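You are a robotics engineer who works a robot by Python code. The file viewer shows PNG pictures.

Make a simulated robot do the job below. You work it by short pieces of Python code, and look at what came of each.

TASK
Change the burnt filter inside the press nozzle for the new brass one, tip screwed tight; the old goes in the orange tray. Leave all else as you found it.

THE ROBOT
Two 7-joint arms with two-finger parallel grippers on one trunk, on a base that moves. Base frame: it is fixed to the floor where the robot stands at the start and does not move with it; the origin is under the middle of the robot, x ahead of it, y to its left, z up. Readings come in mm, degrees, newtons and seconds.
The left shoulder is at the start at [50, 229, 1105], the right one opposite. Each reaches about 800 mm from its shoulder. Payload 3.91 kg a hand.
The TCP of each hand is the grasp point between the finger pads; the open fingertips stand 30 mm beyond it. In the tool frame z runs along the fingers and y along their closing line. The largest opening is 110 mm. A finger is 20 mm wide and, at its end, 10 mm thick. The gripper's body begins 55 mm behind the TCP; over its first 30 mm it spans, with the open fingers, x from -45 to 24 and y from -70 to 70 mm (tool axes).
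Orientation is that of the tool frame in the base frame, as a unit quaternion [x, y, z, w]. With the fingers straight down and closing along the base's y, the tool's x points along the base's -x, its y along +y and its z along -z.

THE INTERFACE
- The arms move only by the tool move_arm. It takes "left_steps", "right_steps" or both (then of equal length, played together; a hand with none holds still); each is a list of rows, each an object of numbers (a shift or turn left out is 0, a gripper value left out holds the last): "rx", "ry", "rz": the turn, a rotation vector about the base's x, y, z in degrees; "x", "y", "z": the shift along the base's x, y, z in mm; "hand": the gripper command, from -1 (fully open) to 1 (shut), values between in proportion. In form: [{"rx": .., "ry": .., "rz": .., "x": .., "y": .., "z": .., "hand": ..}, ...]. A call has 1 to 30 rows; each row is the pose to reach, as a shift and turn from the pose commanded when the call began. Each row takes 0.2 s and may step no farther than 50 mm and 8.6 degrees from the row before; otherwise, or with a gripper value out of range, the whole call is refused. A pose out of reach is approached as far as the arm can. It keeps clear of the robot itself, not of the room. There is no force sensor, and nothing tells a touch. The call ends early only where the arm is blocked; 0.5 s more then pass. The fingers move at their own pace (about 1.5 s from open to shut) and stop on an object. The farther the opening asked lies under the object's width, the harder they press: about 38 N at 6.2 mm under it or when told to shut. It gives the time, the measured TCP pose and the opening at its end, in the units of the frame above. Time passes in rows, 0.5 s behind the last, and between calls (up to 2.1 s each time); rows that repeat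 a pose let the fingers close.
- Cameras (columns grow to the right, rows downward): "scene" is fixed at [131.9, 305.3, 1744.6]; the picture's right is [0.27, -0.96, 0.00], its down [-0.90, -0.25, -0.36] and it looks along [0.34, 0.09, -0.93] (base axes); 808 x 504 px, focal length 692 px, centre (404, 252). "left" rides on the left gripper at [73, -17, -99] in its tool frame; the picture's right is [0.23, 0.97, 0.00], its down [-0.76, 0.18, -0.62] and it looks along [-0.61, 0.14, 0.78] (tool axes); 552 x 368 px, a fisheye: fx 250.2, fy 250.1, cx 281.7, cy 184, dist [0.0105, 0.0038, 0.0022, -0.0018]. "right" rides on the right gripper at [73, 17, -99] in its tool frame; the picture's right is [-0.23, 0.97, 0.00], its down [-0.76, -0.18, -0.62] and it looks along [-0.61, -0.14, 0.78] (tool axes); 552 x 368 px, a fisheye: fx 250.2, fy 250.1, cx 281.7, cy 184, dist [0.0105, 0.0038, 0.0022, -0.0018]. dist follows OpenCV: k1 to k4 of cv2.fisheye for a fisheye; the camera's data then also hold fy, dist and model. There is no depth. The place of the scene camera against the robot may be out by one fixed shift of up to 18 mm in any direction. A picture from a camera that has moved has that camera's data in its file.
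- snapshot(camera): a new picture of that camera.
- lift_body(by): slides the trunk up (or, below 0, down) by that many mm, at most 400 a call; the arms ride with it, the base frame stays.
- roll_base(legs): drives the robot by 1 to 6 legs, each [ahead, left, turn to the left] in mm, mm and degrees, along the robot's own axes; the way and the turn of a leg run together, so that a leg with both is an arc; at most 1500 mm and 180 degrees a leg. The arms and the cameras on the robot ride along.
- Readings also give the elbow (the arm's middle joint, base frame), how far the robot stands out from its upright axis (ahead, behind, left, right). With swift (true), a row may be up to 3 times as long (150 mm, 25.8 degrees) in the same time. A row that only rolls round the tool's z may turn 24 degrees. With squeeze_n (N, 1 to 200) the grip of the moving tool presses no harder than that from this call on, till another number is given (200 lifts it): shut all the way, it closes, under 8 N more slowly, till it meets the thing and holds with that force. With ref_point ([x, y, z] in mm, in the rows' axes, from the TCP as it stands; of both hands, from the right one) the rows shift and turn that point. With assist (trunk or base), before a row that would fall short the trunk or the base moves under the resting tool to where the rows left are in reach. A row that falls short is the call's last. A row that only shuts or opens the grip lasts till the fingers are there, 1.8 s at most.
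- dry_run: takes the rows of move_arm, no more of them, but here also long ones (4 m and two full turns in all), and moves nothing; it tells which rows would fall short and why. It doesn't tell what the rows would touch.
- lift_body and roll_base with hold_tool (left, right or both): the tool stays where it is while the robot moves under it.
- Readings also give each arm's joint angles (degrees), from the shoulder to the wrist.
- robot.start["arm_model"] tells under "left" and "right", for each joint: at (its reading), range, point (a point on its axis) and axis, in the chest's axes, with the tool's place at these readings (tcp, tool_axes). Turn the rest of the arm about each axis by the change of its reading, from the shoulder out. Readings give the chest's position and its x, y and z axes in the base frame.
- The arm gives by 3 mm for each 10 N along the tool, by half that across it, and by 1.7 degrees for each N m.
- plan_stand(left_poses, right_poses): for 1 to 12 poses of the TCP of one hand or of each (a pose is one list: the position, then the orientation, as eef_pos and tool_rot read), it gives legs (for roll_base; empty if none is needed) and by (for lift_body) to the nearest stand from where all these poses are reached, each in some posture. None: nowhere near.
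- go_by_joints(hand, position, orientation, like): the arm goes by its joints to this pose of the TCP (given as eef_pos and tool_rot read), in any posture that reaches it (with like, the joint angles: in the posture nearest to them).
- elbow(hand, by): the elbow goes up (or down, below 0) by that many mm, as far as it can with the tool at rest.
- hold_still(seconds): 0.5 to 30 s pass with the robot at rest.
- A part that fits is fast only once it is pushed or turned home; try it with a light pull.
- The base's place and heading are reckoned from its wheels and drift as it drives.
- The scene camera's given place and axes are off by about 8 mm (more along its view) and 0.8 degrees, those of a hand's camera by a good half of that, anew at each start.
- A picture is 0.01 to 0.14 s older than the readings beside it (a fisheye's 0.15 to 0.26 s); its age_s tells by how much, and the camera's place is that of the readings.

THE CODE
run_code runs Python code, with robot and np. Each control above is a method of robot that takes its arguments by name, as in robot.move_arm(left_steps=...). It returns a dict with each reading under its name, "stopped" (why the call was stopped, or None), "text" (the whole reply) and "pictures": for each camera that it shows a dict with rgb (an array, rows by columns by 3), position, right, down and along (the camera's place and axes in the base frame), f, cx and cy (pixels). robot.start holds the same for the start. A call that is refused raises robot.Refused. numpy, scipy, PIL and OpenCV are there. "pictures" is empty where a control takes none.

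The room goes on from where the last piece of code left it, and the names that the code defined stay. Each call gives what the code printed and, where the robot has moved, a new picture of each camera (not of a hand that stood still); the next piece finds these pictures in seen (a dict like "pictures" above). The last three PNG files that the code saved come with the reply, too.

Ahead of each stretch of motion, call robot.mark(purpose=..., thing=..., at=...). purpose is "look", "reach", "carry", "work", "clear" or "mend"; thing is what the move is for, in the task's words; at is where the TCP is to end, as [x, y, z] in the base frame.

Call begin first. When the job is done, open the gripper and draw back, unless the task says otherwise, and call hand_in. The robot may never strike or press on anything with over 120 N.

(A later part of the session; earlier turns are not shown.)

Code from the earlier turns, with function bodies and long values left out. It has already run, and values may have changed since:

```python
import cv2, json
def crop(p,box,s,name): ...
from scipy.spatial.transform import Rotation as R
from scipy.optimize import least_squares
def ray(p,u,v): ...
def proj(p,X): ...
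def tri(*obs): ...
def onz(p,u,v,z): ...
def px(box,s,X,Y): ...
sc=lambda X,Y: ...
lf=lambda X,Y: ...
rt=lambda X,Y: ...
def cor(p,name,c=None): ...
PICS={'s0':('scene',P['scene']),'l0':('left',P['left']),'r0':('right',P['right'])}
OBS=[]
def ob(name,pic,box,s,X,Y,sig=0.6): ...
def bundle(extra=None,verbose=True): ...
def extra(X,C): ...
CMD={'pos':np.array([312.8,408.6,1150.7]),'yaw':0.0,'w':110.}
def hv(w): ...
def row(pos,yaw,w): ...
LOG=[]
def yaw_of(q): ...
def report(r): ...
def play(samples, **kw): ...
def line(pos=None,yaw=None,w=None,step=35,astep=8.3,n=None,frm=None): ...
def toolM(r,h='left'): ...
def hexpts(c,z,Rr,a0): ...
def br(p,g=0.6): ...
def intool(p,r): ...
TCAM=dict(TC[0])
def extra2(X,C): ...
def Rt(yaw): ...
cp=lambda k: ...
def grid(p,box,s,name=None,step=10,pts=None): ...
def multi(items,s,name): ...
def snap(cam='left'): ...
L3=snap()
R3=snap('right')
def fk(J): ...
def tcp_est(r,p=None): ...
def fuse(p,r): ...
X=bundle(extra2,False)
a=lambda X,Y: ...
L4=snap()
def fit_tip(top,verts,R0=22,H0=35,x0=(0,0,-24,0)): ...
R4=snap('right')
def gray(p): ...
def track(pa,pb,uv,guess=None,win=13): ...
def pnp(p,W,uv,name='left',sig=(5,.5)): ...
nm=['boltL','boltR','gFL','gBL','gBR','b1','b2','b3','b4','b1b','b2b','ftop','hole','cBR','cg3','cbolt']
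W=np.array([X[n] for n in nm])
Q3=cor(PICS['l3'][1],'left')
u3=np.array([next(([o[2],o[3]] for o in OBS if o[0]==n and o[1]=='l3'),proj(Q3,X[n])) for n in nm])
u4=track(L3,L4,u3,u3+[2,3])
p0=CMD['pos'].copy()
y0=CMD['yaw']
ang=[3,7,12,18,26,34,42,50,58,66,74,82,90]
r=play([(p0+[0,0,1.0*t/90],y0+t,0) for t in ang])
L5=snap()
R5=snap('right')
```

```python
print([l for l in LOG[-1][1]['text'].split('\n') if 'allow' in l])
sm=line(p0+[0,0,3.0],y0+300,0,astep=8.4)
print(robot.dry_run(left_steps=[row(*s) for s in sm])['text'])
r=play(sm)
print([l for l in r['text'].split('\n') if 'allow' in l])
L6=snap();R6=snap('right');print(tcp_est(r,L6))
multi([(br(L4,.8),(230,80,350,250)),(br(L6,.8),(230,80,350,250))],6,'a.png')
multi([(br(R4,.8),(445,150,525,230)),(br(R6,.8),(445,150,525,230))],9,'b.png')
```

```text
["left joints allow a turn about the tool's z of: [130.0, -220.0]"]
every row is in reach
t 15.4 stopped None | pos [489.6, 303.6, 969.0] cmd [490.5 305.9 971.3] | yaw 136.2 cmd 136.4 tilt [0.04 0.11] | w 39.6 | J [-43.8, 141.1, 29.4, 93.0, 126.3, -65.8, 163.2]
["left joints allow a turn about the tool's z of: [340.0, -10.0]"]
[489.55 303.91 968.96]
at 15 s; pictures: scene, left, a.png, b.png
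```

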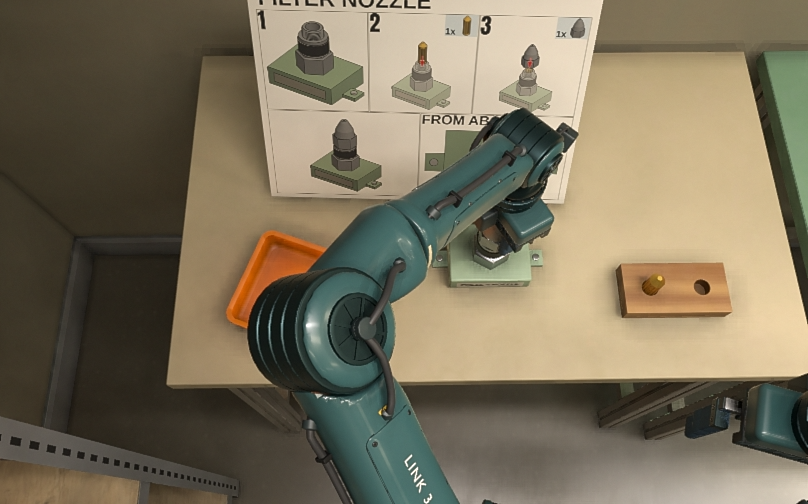

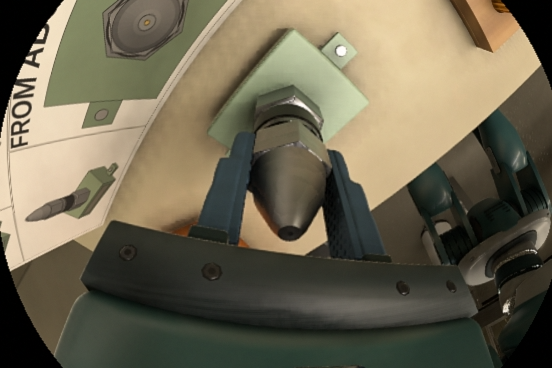

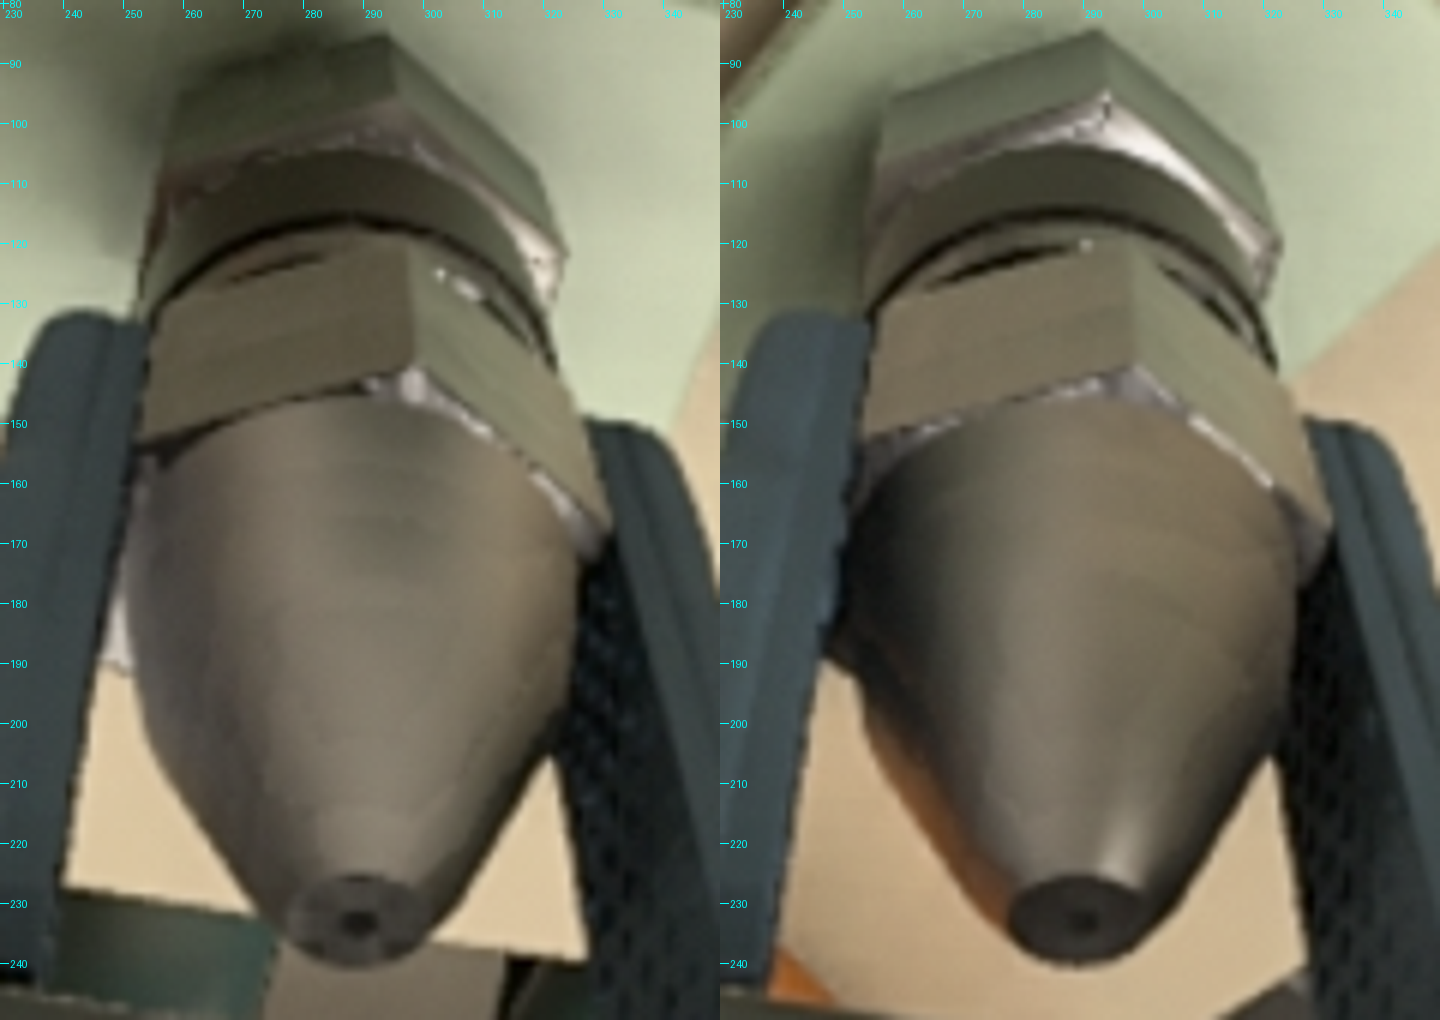

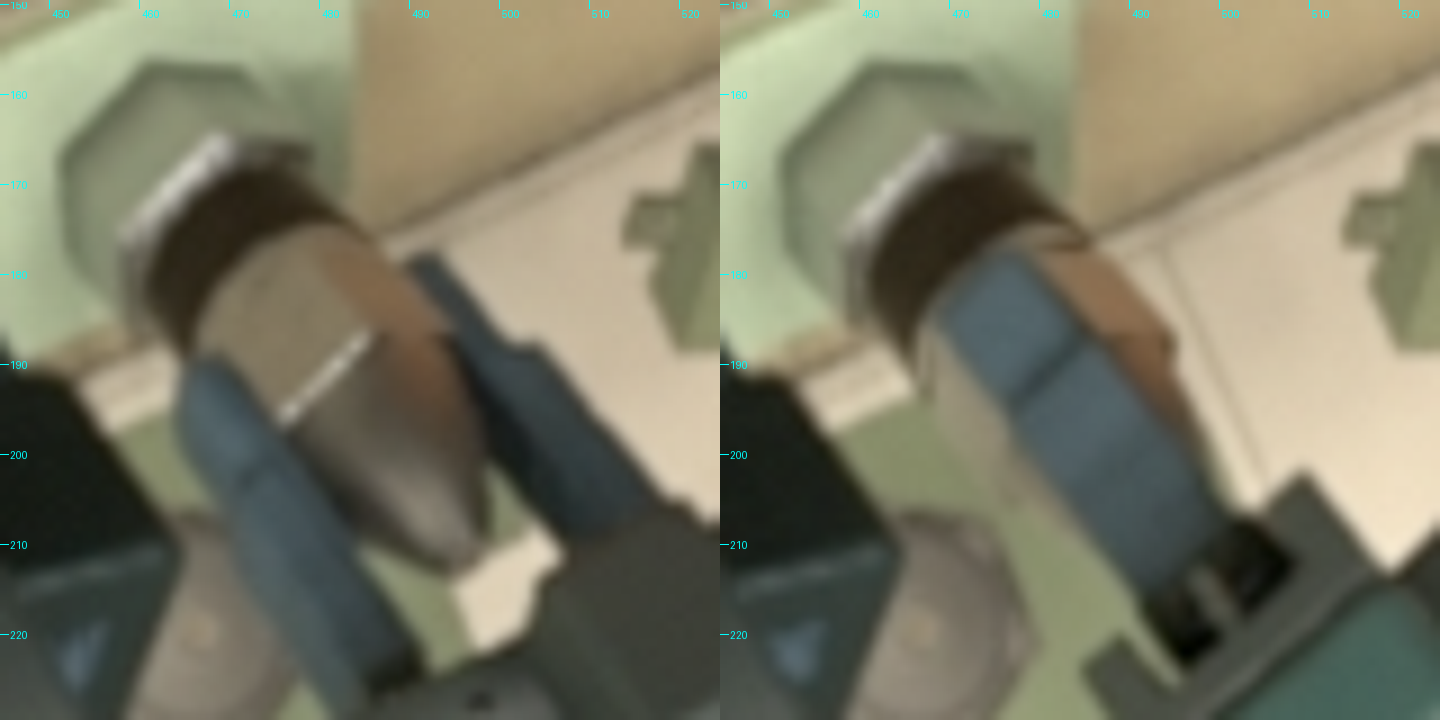

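```python
r=play(line(CMD['pos']+[0,0,3.5],n=2))
L7=snap();R7=snap('right');print(tcp_est(r,L7))
multi([(br(L6,.8),(230,80,350,250)),(br(L7,.8),(230,80,350,250))],6,'a.png')
multi([(br(R6,.8),(445,150,525,230)),(br(R7,.8),(445,150,525,230))],9,'b.png')
pts=[(340,50),(293,30),(369,102),(208,133),(101,115),(147,22),(293,85),(289,232)]
print((track(L6,L7,pts)-pts).T)
```

```text
t 16.0 stopped None | pos [489.6, 303.6, 969.0] cmd [490.5 305.9 974.8] | yaw 136.3 cmd 136.4 tilt [ 0. -0.] | w 39.6 | J [-43.7, 141.1, 29.3, 93.1, 126.4, -65.8, 163.5]
[489.16 303.89 968.88]
[[ 1.55  2.4   1.39 -1.47 -0.75 -3.03  0.53  0.03]
 [ 1.95  0.29  2.46 -2.4  -5.17 -1.4   0.58  0.06]]
at 16 s; pictures: scene, a.png, b.png
```

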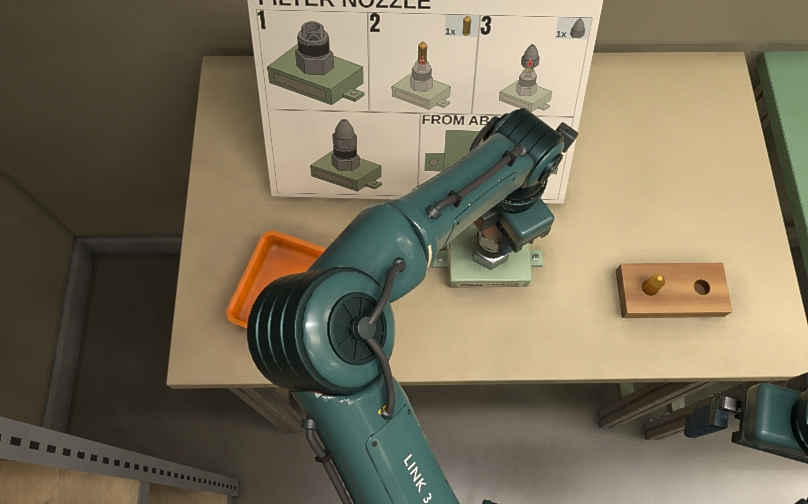

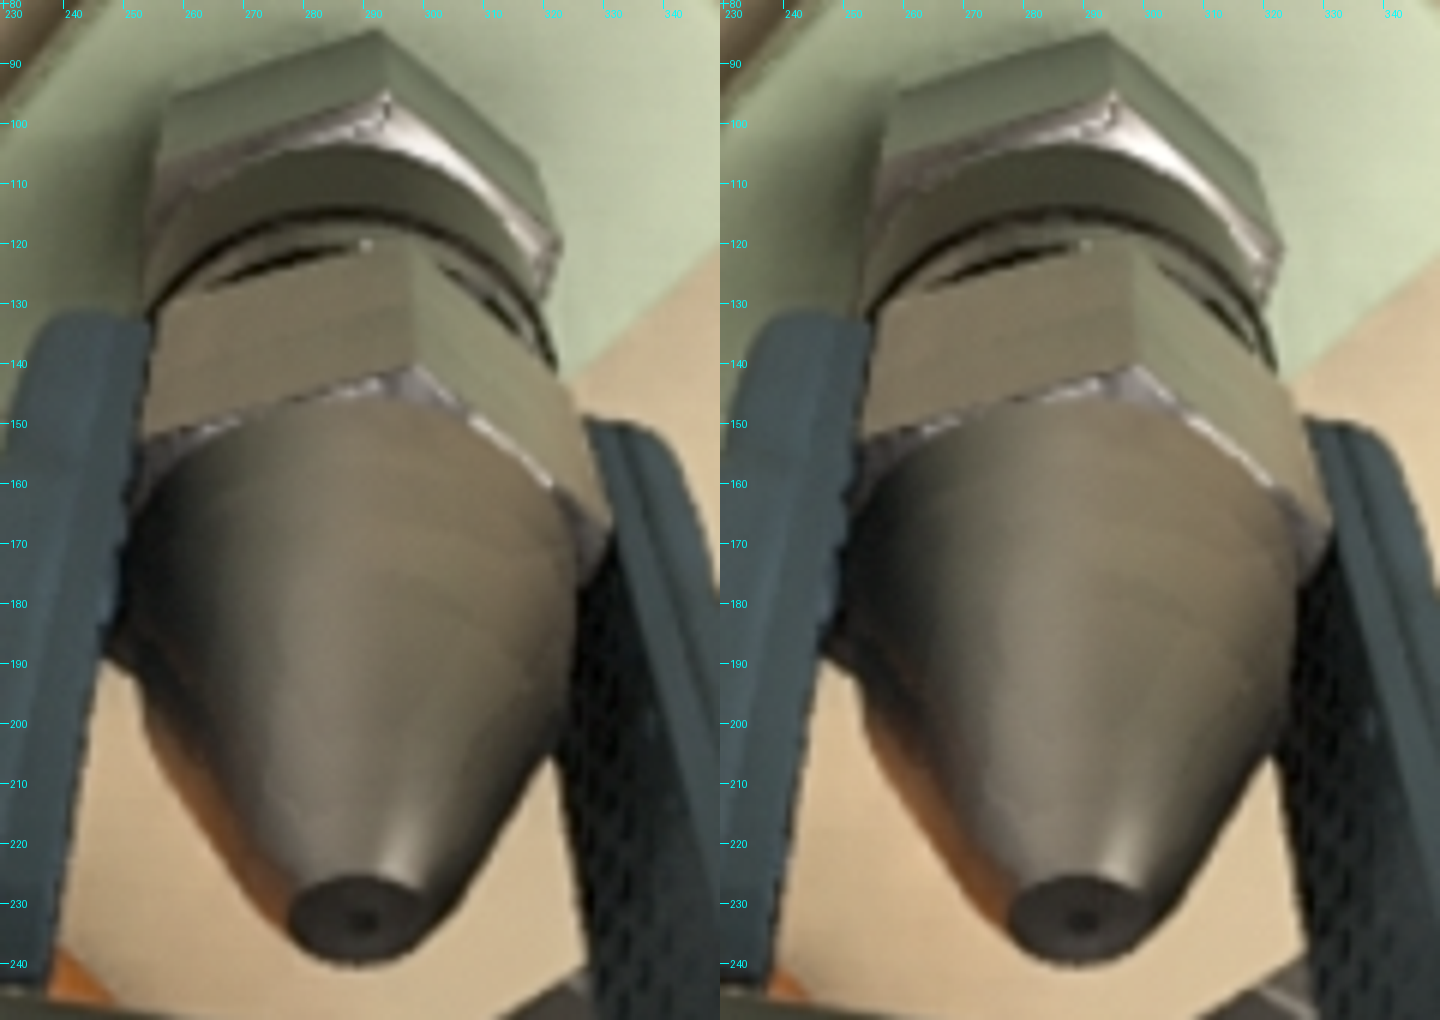

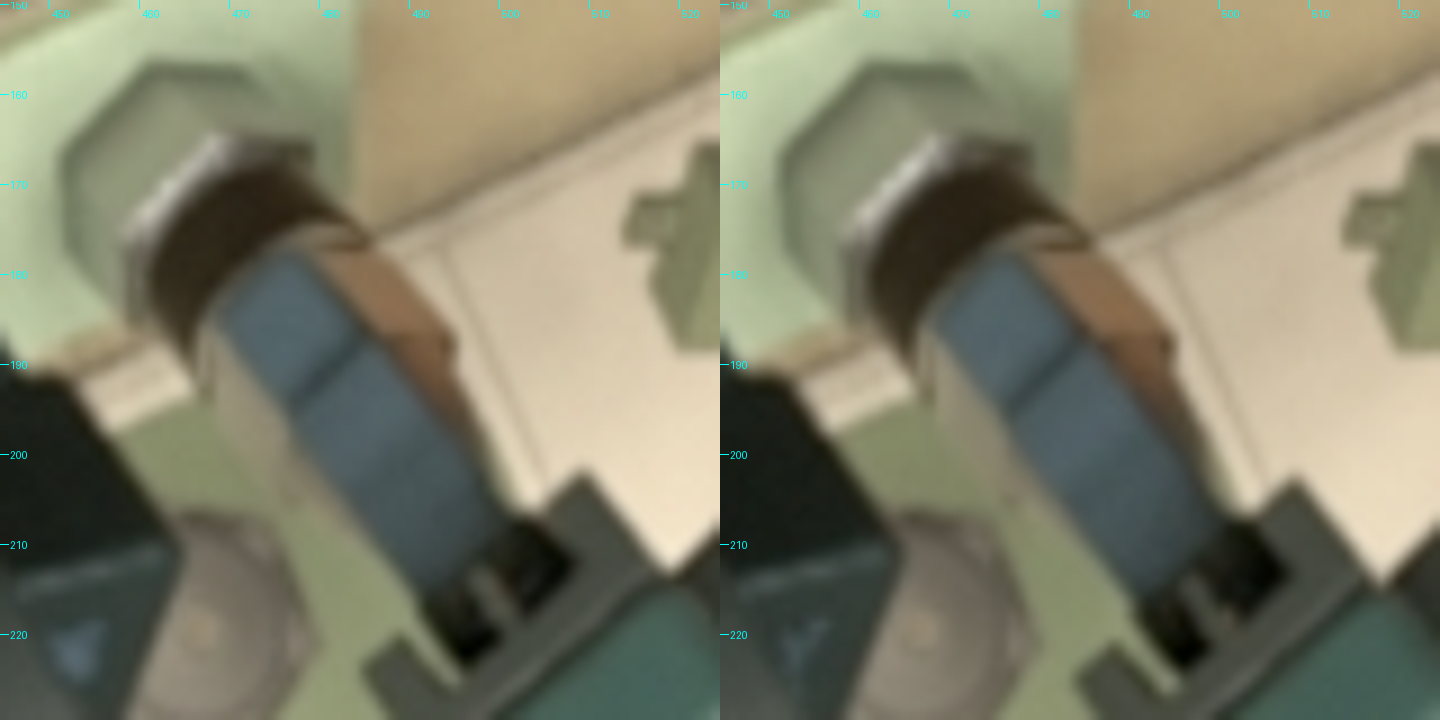

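```python
print(robot.snapshot(camera='left')['pictures']['left']['age_s'])
robot.mark(purpose='work',thing='nozzle tip (unscrew)',at=[490,304.5,970])
p1=p0+[-0.4,-0.8,2.0];y1=CMD['yaw']
def ease(total,vmax=23.5,ramp=(8,16)):
    s=np.sign(total);T=abs(total);rm=list(ramp);mid=T-2*sum(rm);n=int(np.ceil(mid/vmax))
    st=rm+[mid/n]*n+rm[::-1];return s*np.cumsum(st)
sm=[(p1,y1,0),(p1,y1,58)]+[(p1,y1+t,58) for t in ease(-300)]+[(p1,y1-300,0)]
r=play(sm)
L8=snap();print(tcp_est(r,L8))
multi([(br(L4,.8),(230,80,350,250)),(br(L8,.8),(230,80,350,250))],6,'a.png')
```

```text
0.229
t 20.9 stopped None | pos [490.1, 305.4, 969.3] cmd [490.1 305.1 970.3] | yaw -163.7 cmd -163.6 tilt [-0.24  0.08] | w 39.6 | J [-55.0, 131.5, 49.6, 92.6, 112.4, -77.5, -130.2]
[489.96 305.22 969.39]
at 21 s; pictures: scene, left, a.png
```

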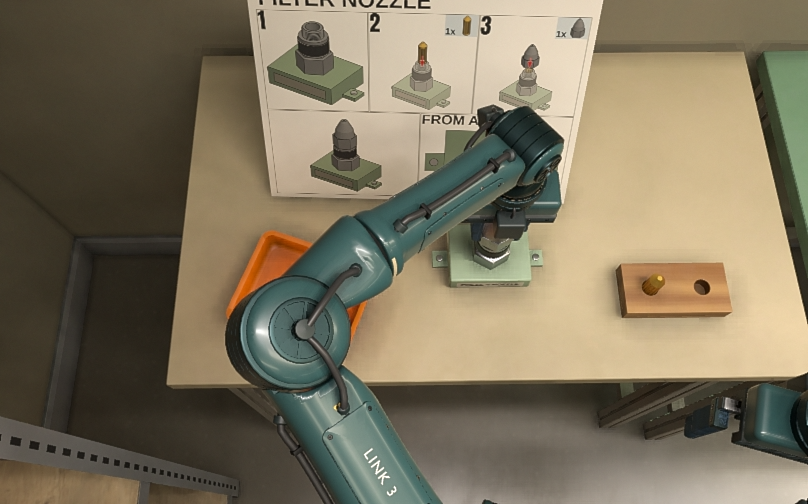

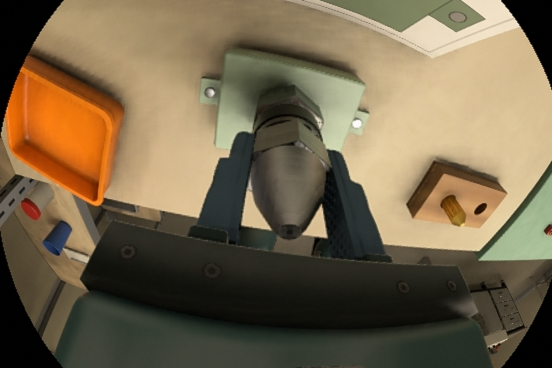

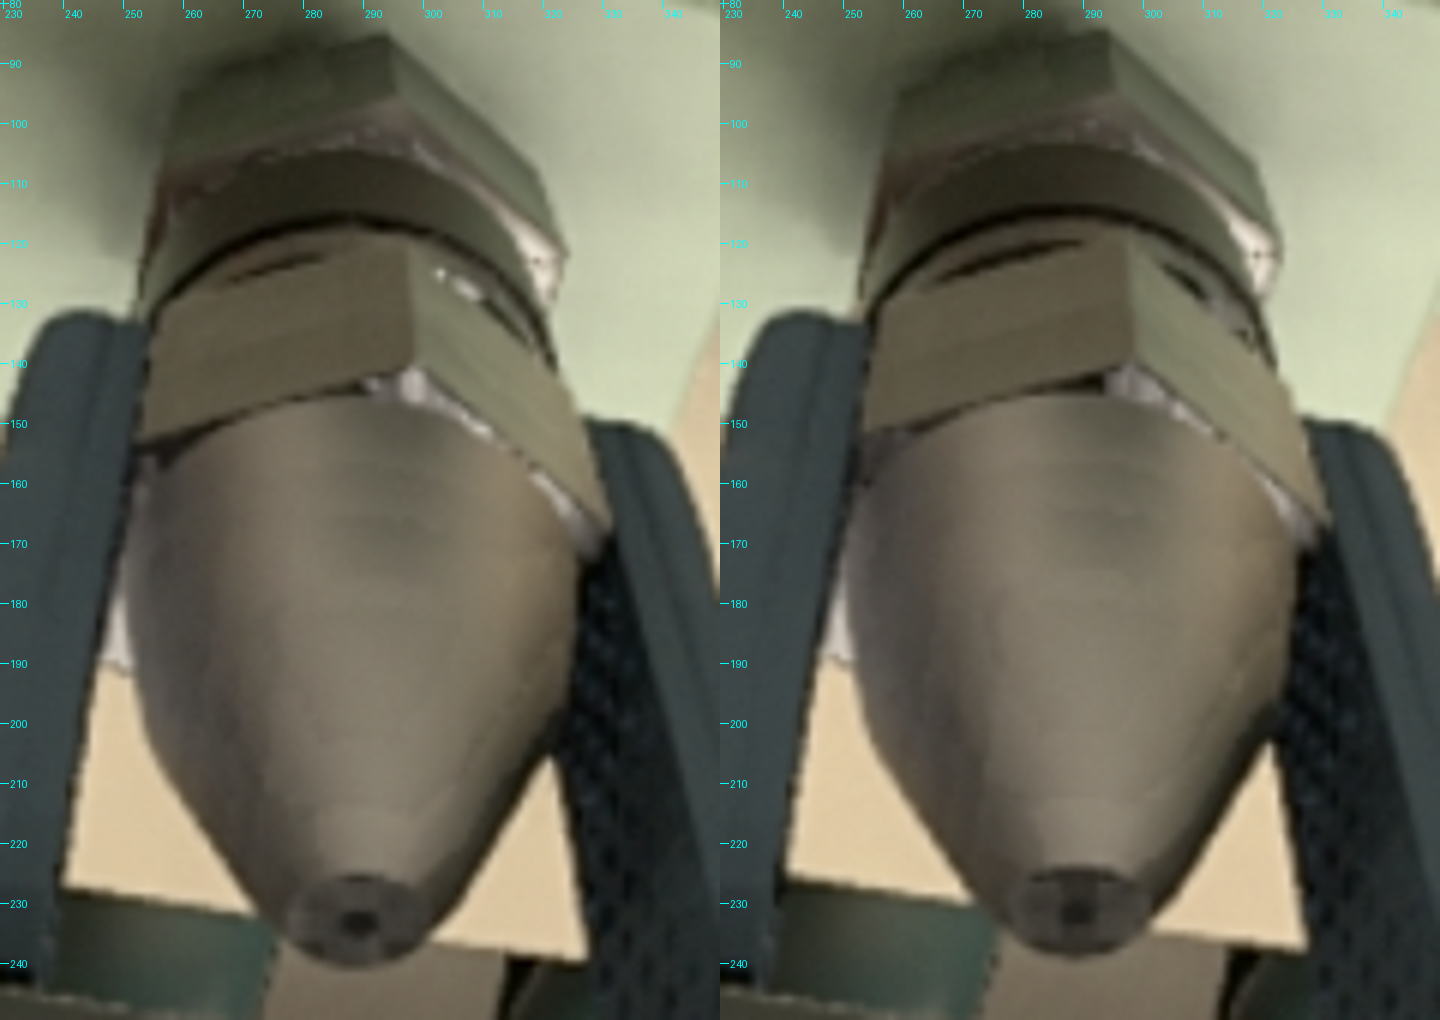

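```python
y2=CMD['yaw'];p2=p1+[0,0,2.0]
sm=[(p1+[0,0,1],y2+4,0),(p2,y2+12,0)]+[(p2,y2+12+t,0) for t in np.cumsum([14]+[18]*14+[14])]+[(p2+[0,0,2.5],y2+298,0),(p2+[0,0,4.5],y2+300,0)]
r=play(sm)
L9=snap();R9=snap('right');print(tcp_est(r,L9))
multi([(br(L7,.8),(230,80,350,250)),(br(L9,.8),(230,80,350,250))],6,'a.png')
multi([(br(R7,.8),(445,150,525,230)),(br(R9,.8),(445,150,525,230))],9,'b.png')
```

```text
t 25.2 stopped None | pos [489.5, 302.5, 971.0] cmd [490.1 305.1 976.8] | yaw 136.2 cmd 136.4 tilt [0.09 0.21] | w 39.6 | J [-43.2, 141.6, 28.7, 93.1, 127.0, -65.5, 162.9]
[489.22 303.39 971.44]
at 25 s; pictures: scene, left, a.png, b.png
```

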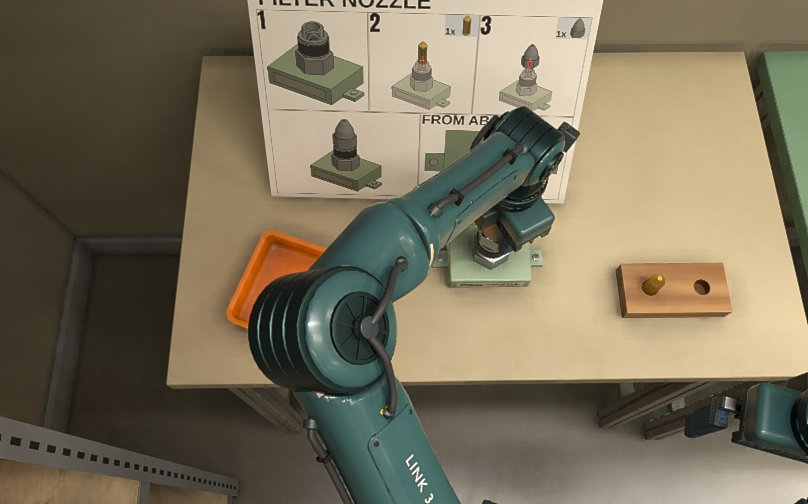

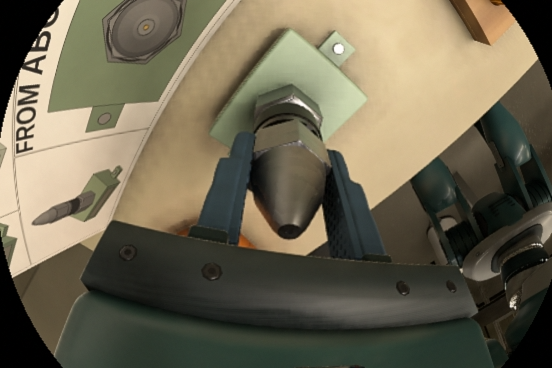

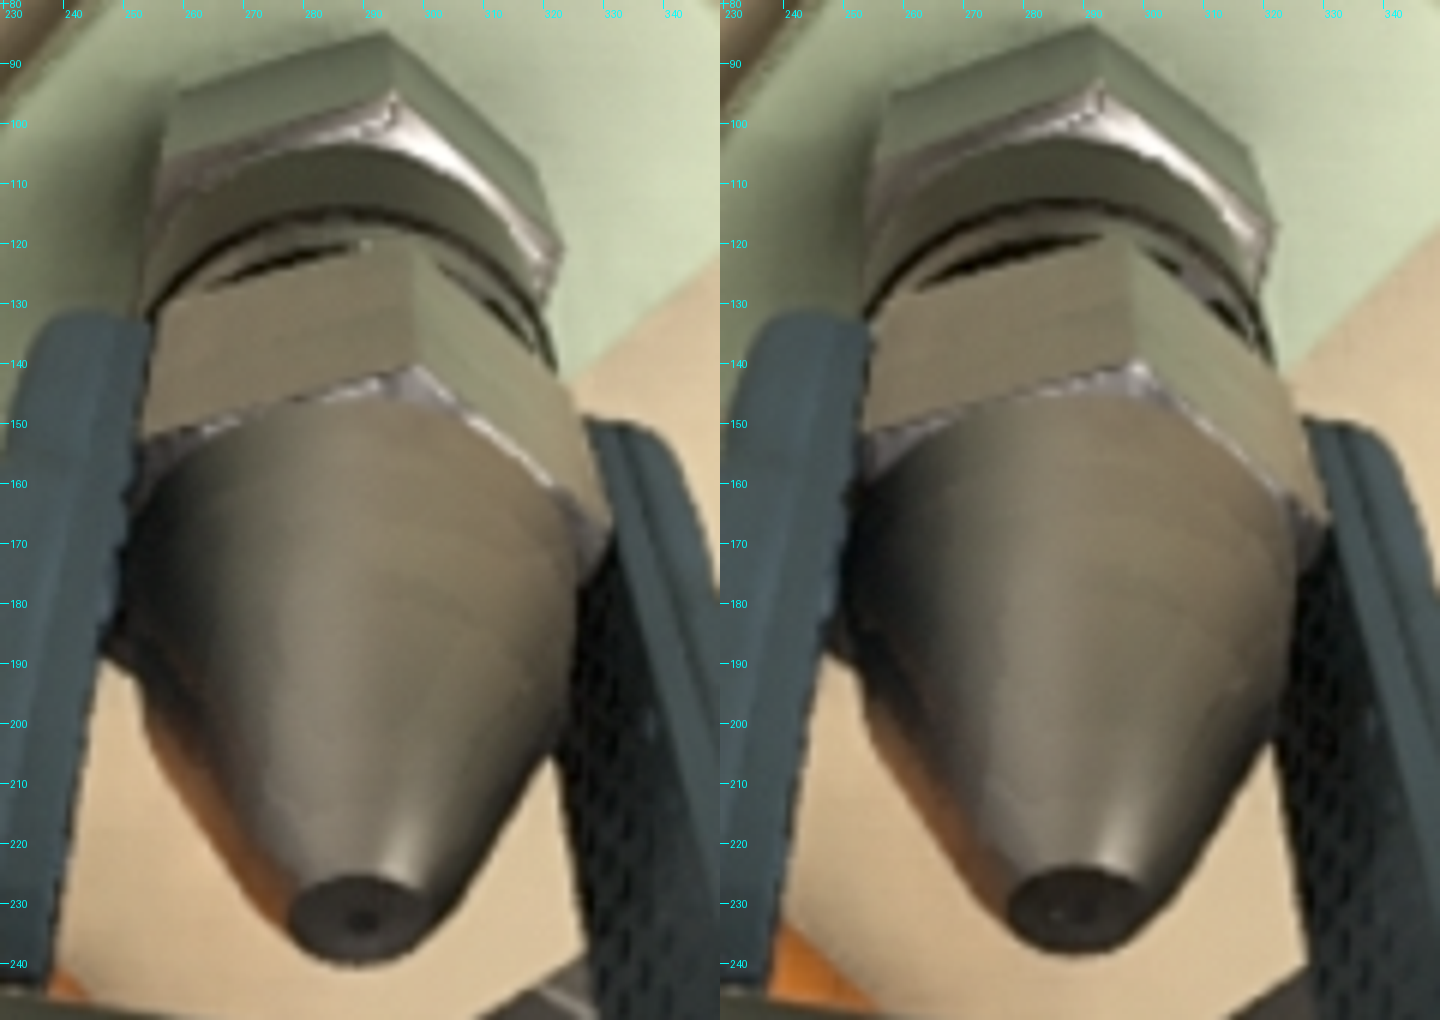

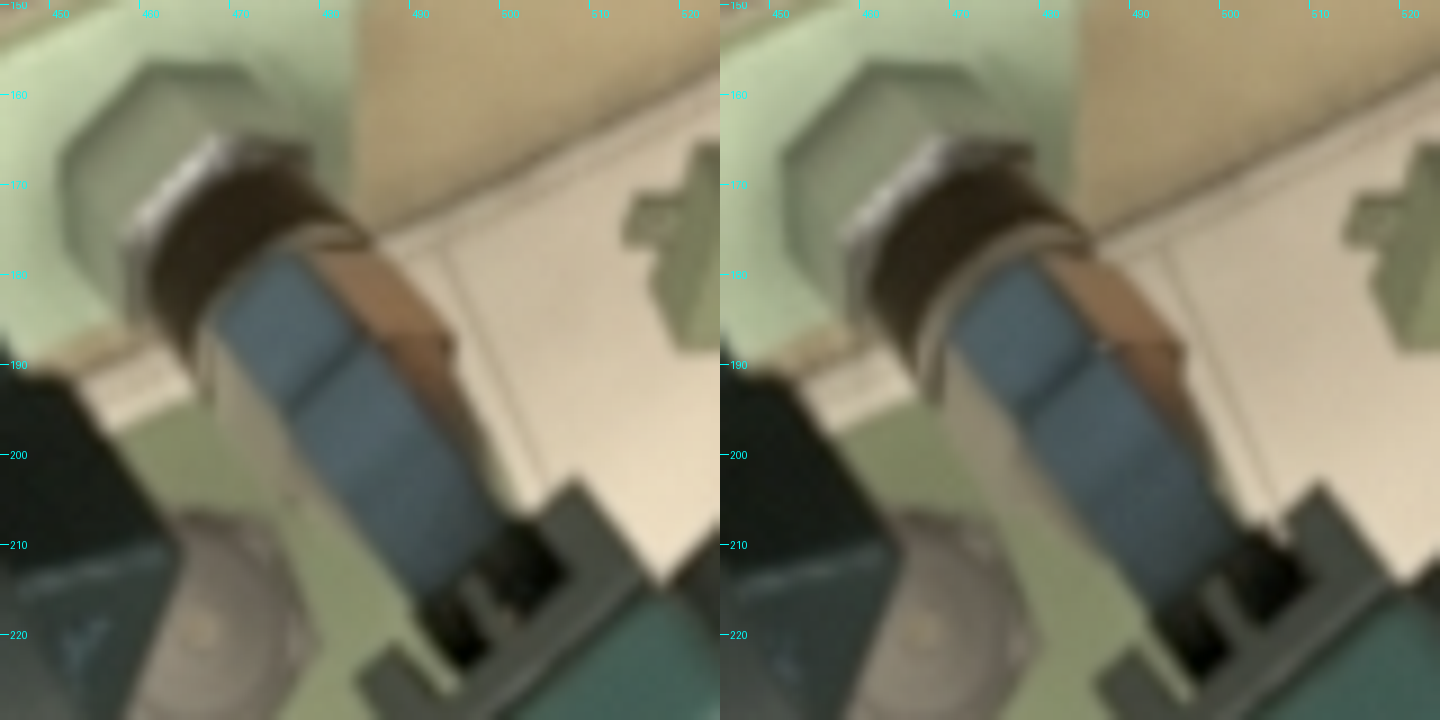

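```python
s=robot.snapshot(camera='left');L9b=s['pictures']['left'];print(L9b['age_s'])
pts=[(340,50),(293,30),(369,102),(208,133),(101,115),(147,22),(293,85),(289,232)]
print((track(L9,L9b,pts)-pts).T);print((track(L7,L9b,pts)-pts).T)
b=lambda X,Y:np.array(px((230,80),6,X-720,Y))
ft,res=fit_tip(b(1072,914),[(0,b(1134,362)),(1,b(1329,523)),(5,b(861,436))],22.9,36);print(ft,res)
Q=cor(TCAM,'left')
for z in(30,32,34,36,38): print(z,proj(Q,hexpts(ft[:2],z,ft[4],ft[3])[[0,5]]).ravel())
print(b(1124,231),b(873,297))
grid(br(L9b,.8),(240,100,340,180),13,'a.png')
```

```text
0.256
[[ 0.16  0.1  -0.73 -0.16 -0.06 -0.1   0.36  0.01]
 [-0.02  0.42 -0.25  0.65 -0.07 -0.03 -0.27  0.05]]
[[-3.99 -5.36 -2.52  3.65  3.9   0.73 -1.4  -0.09]
 [-3.95 -0.45 -5.87  2.    8.95  4.75 -1.54 -1.55]]
[ -2.07   0.2  -24.88  -0.45  22.9   36.41] [ 0.65 -0.07  0.07 -0.31 -0.47  0.44 -0.41 -0.01 -0.01  0.21]
30 [296.48 123.2  255.85 134.73]
32 [296.28 121.67 256.16 133.09]
34 [296.09 120.18 256.46 131.49]
36 [295.9  118.73 256.76 129.93]
38 [295.72 117.32 257.06 128.4 ]
[296.83 118.  ] [255. 129.]
at 25 s; pictures: a.png
```

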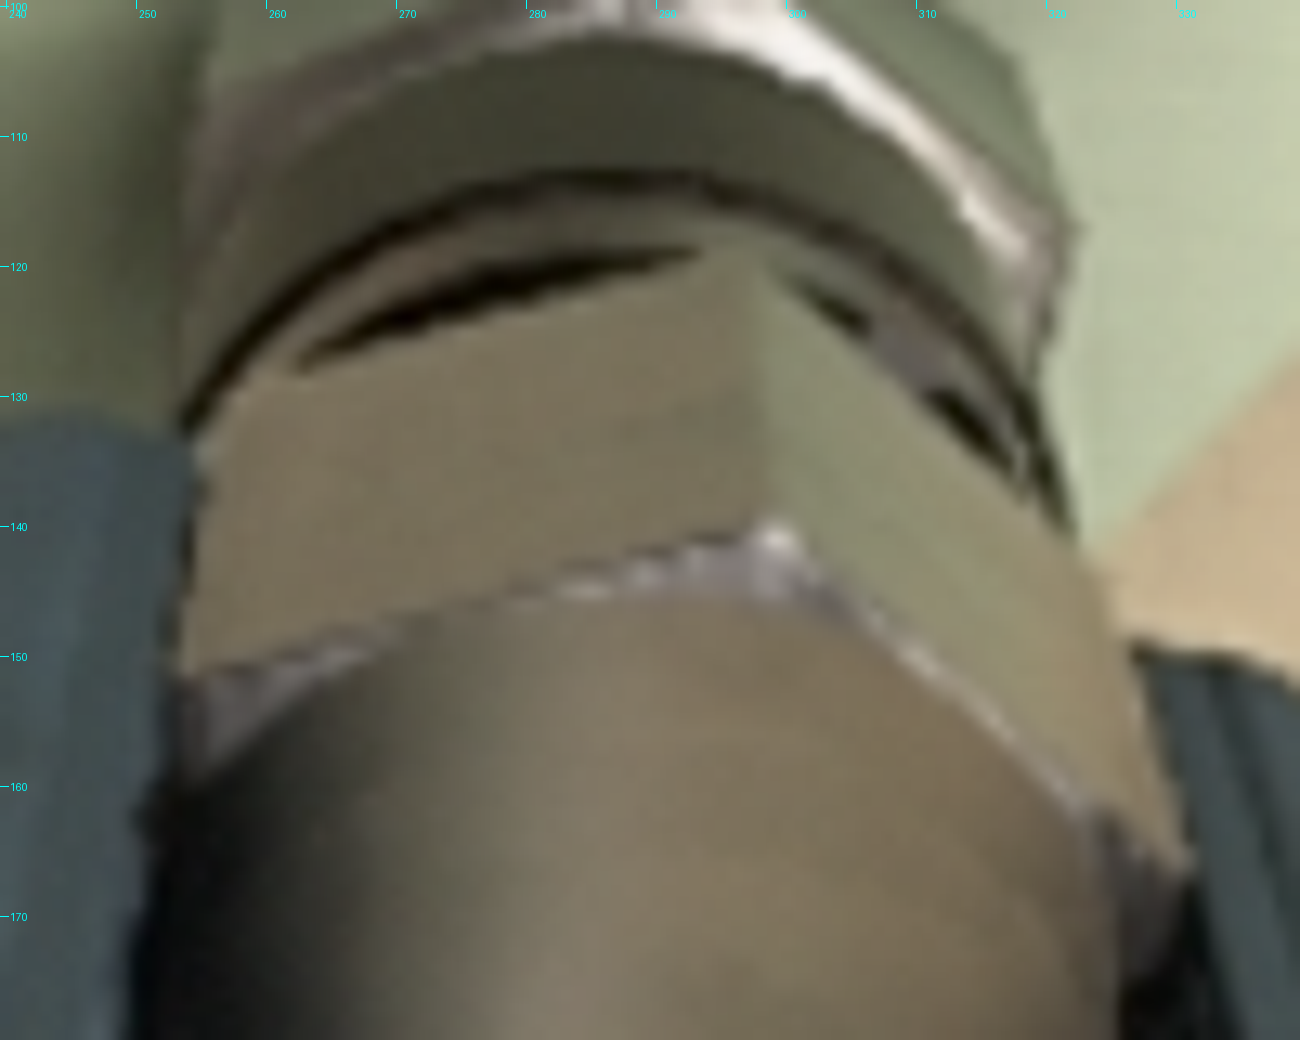

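```python
def regrip(p,dy,wopen=58):
    y=CMD['yaw']
    return play([(p,y,0),(p,y,wopen)]+[(p,y+t,wopen) for t in ease(dy)]+[(p,y+dy,0)])
p3=p1+[0,0,2.1]
r=regrip(p3,-300)
L10=snap();print(tcp_est(r,L10))
assert 38.5<r['left_width']<40.5
y2=CMD['yaw'];p4=p3+[0,0,2.0]
sm=[(p3+[0,0,1],y2+4,0),(p4,y2+12,0)]+[(p4,y2+12+t,0) for t in np.cumsum([14]+[18]*14+[14])]+[(p4+[0,0,2.5],y2+298,0),(p4+[0,0,4.5],y2+300,0)]
r=play(sm)
L11=snap();R11=snap('right');print(tcp_est(r,L11))
multi([(br(L9,.8),(230,80,350,250)),(br(L11,.8),(230,80,350,250))],6,'a.png')
multi([(br(R9,.8),(445,150,525,230)),(br(R11,.8),(445,150,525,230))],9,'b.png')
```

```text
t 29.8 stopped None | pos [490.0, 304.3, 971.5] cmd [490.1 305.1 972.4] | yaw -163.7 cmd -163.6 tilt [-0.08 -0.24] | w 39.6 | J [-54.1, 131.7, 48.7, 92.6, 113.1, -77.0, -130.6]
[489.99 304.71 972.25]
t 34.1 stopped None | pos [490.5, 304.0, 973.8] cmd [490.1 305.1 978.9] | yaw 136.5 cmd 136.4 tilt [-0.3  -0.13] | w 39.6 | J [-44.1, 140.2, 31.2, 92.6, 125.6, -67.5, 163.8]
[489.83 303.52 973.85]
at 34 s; pictures: scene, a.png, b.png
```

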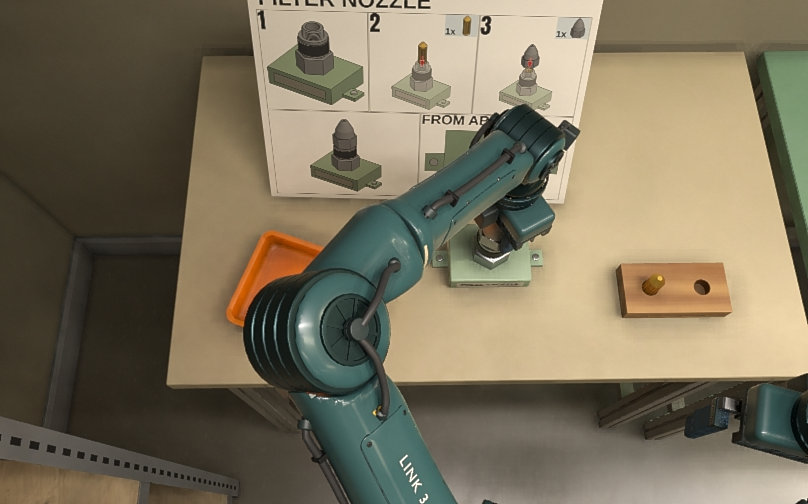

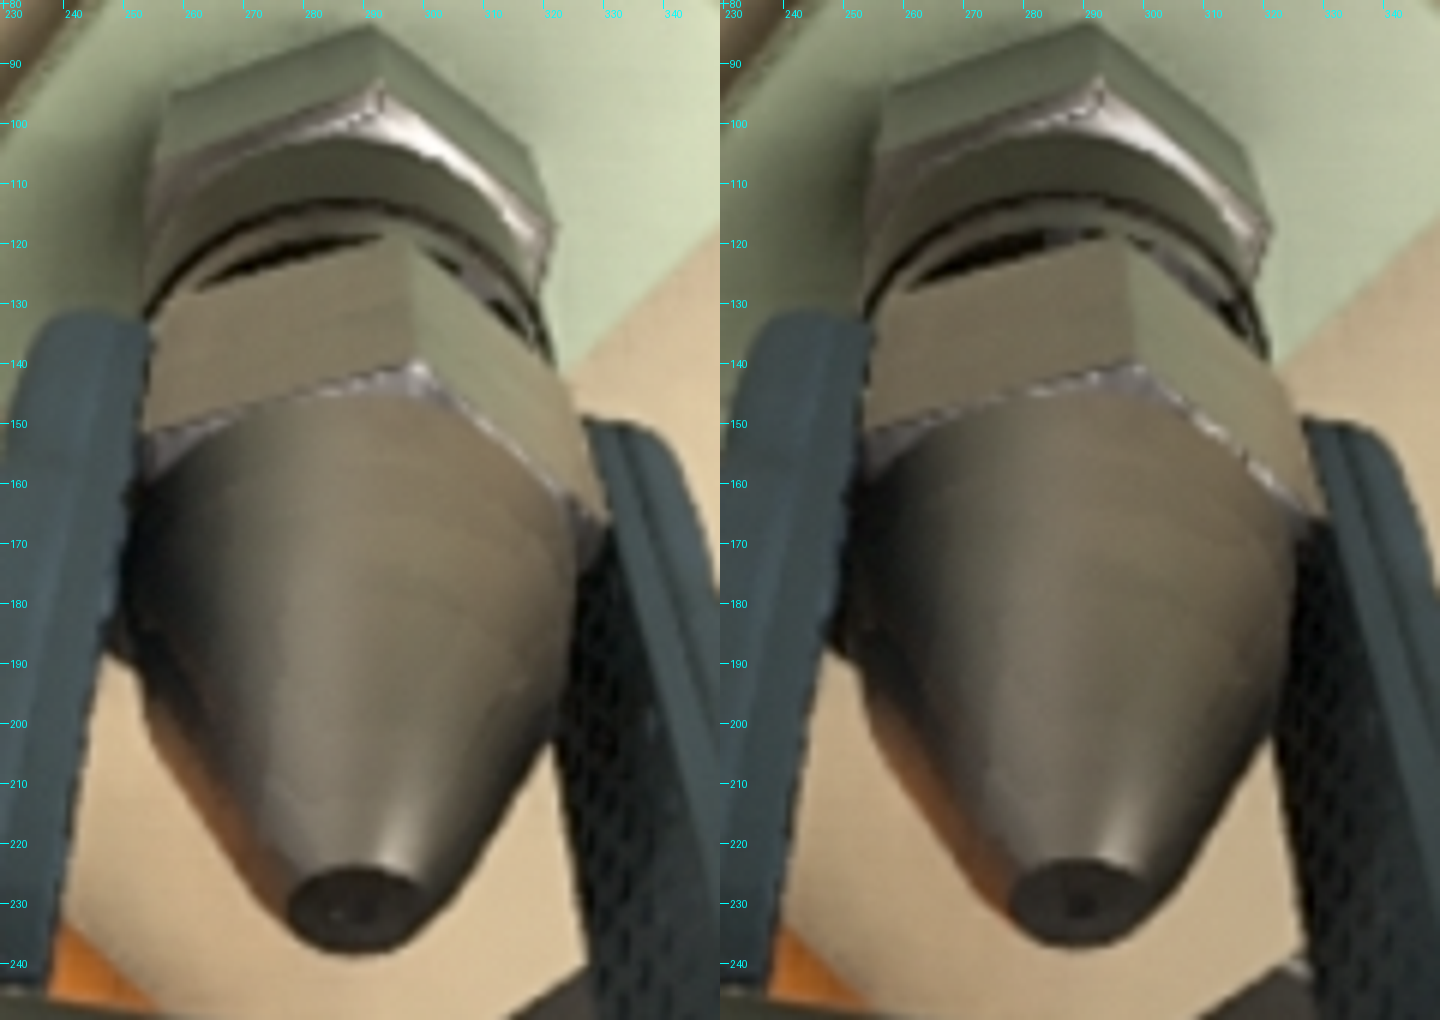

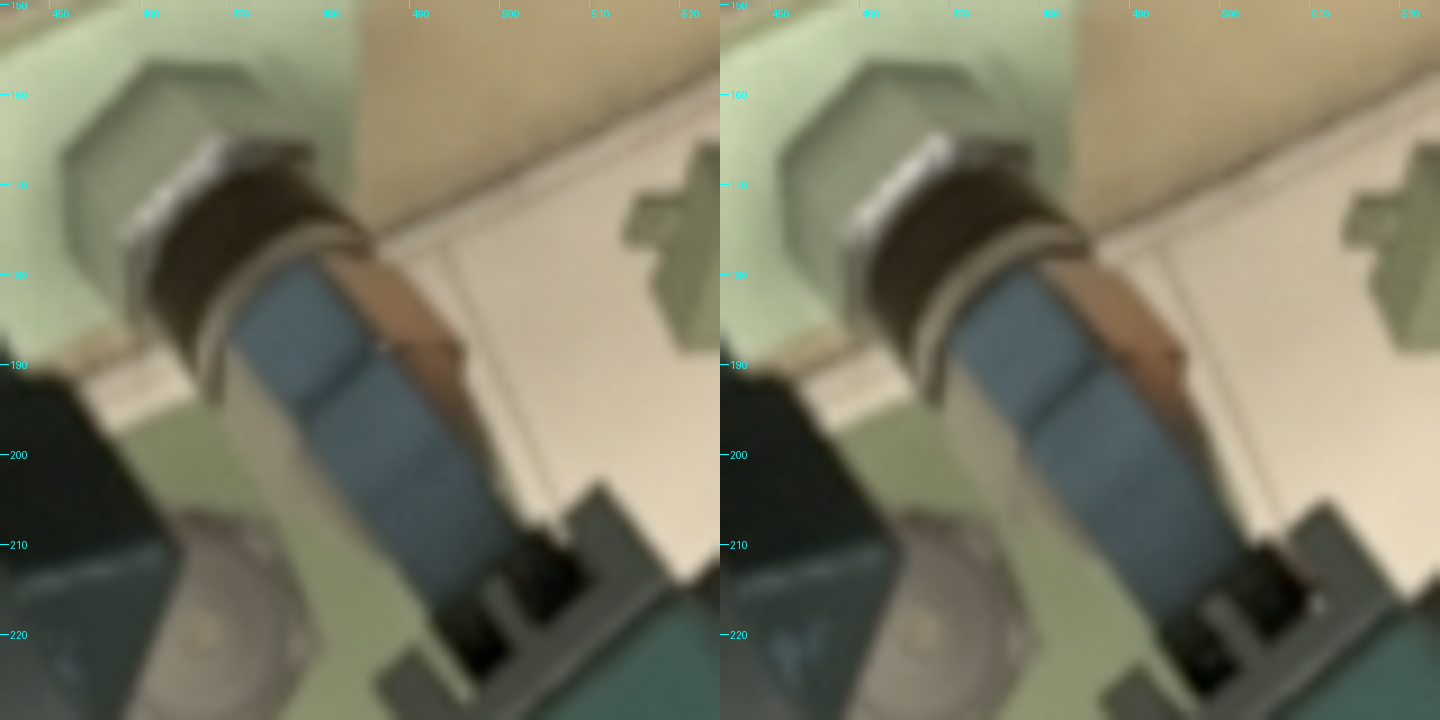

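```python
def stroke_off(p):
    r=regrip(p,-300)
    La=snap();print(tcp_est(r,La))
    assert 38.5<r['left_width']<40.5
    y2=CMD['yaw'];p4=p+[0,0,2.0]
    sm=[(p+[0,0,1],y2+4,0),(p4,y2+12,0)]+[(p4,y2+12+t,0) for t in np.cumsum([14]+[18]*14+[14])]+[(p4+[0,0,2.5],y2+298,0),(p4+[0,0,4.5],y2+300,0)]
    r=play(sm);Lb=snap();print(tcp_est(r,Lb))
    return La,Lb,snap('right')
p5=p3+[-0.2,-0.3,1.5]
L12,L13,R13=stroke_off(p5)
multi([(br(L11,.8),(230,80,350,250)),(br(L13,.8),(230,80,350,250))],6,'a.png')
multi([(br(R11,.8),(445,150,525,230)),(br(R13,.8),(445,150,525,230))],9,'b.png')
```

```text
t 38.7 stopped None | pos [489.7, 304.9, 973.5] cmd [489.9 304.8 973.9] | yaw -163.9 cmd -163.6 tilt [ 0.13 -0.1 ] | w 39.5 | J [-55.4, 131.0, 50.7, 92.6, 111.9, -78.0, -130.2]
[490.23 305.3  972.43]
t 43.0 stopped None | pos [490.3, 303.0, 973.0] cmd [489.9 304.8 980.4] | yaw 136.6 cmd 136.4 tilt [ 0.02 -0.26] | w 39.5 | J [-43.5, 140.5, 30.3, 93.0, 126.1, -66.9, 163.7]
[489.51 303.4  973.68]
at 43 s; pictures: scene, a.png, b.png
```

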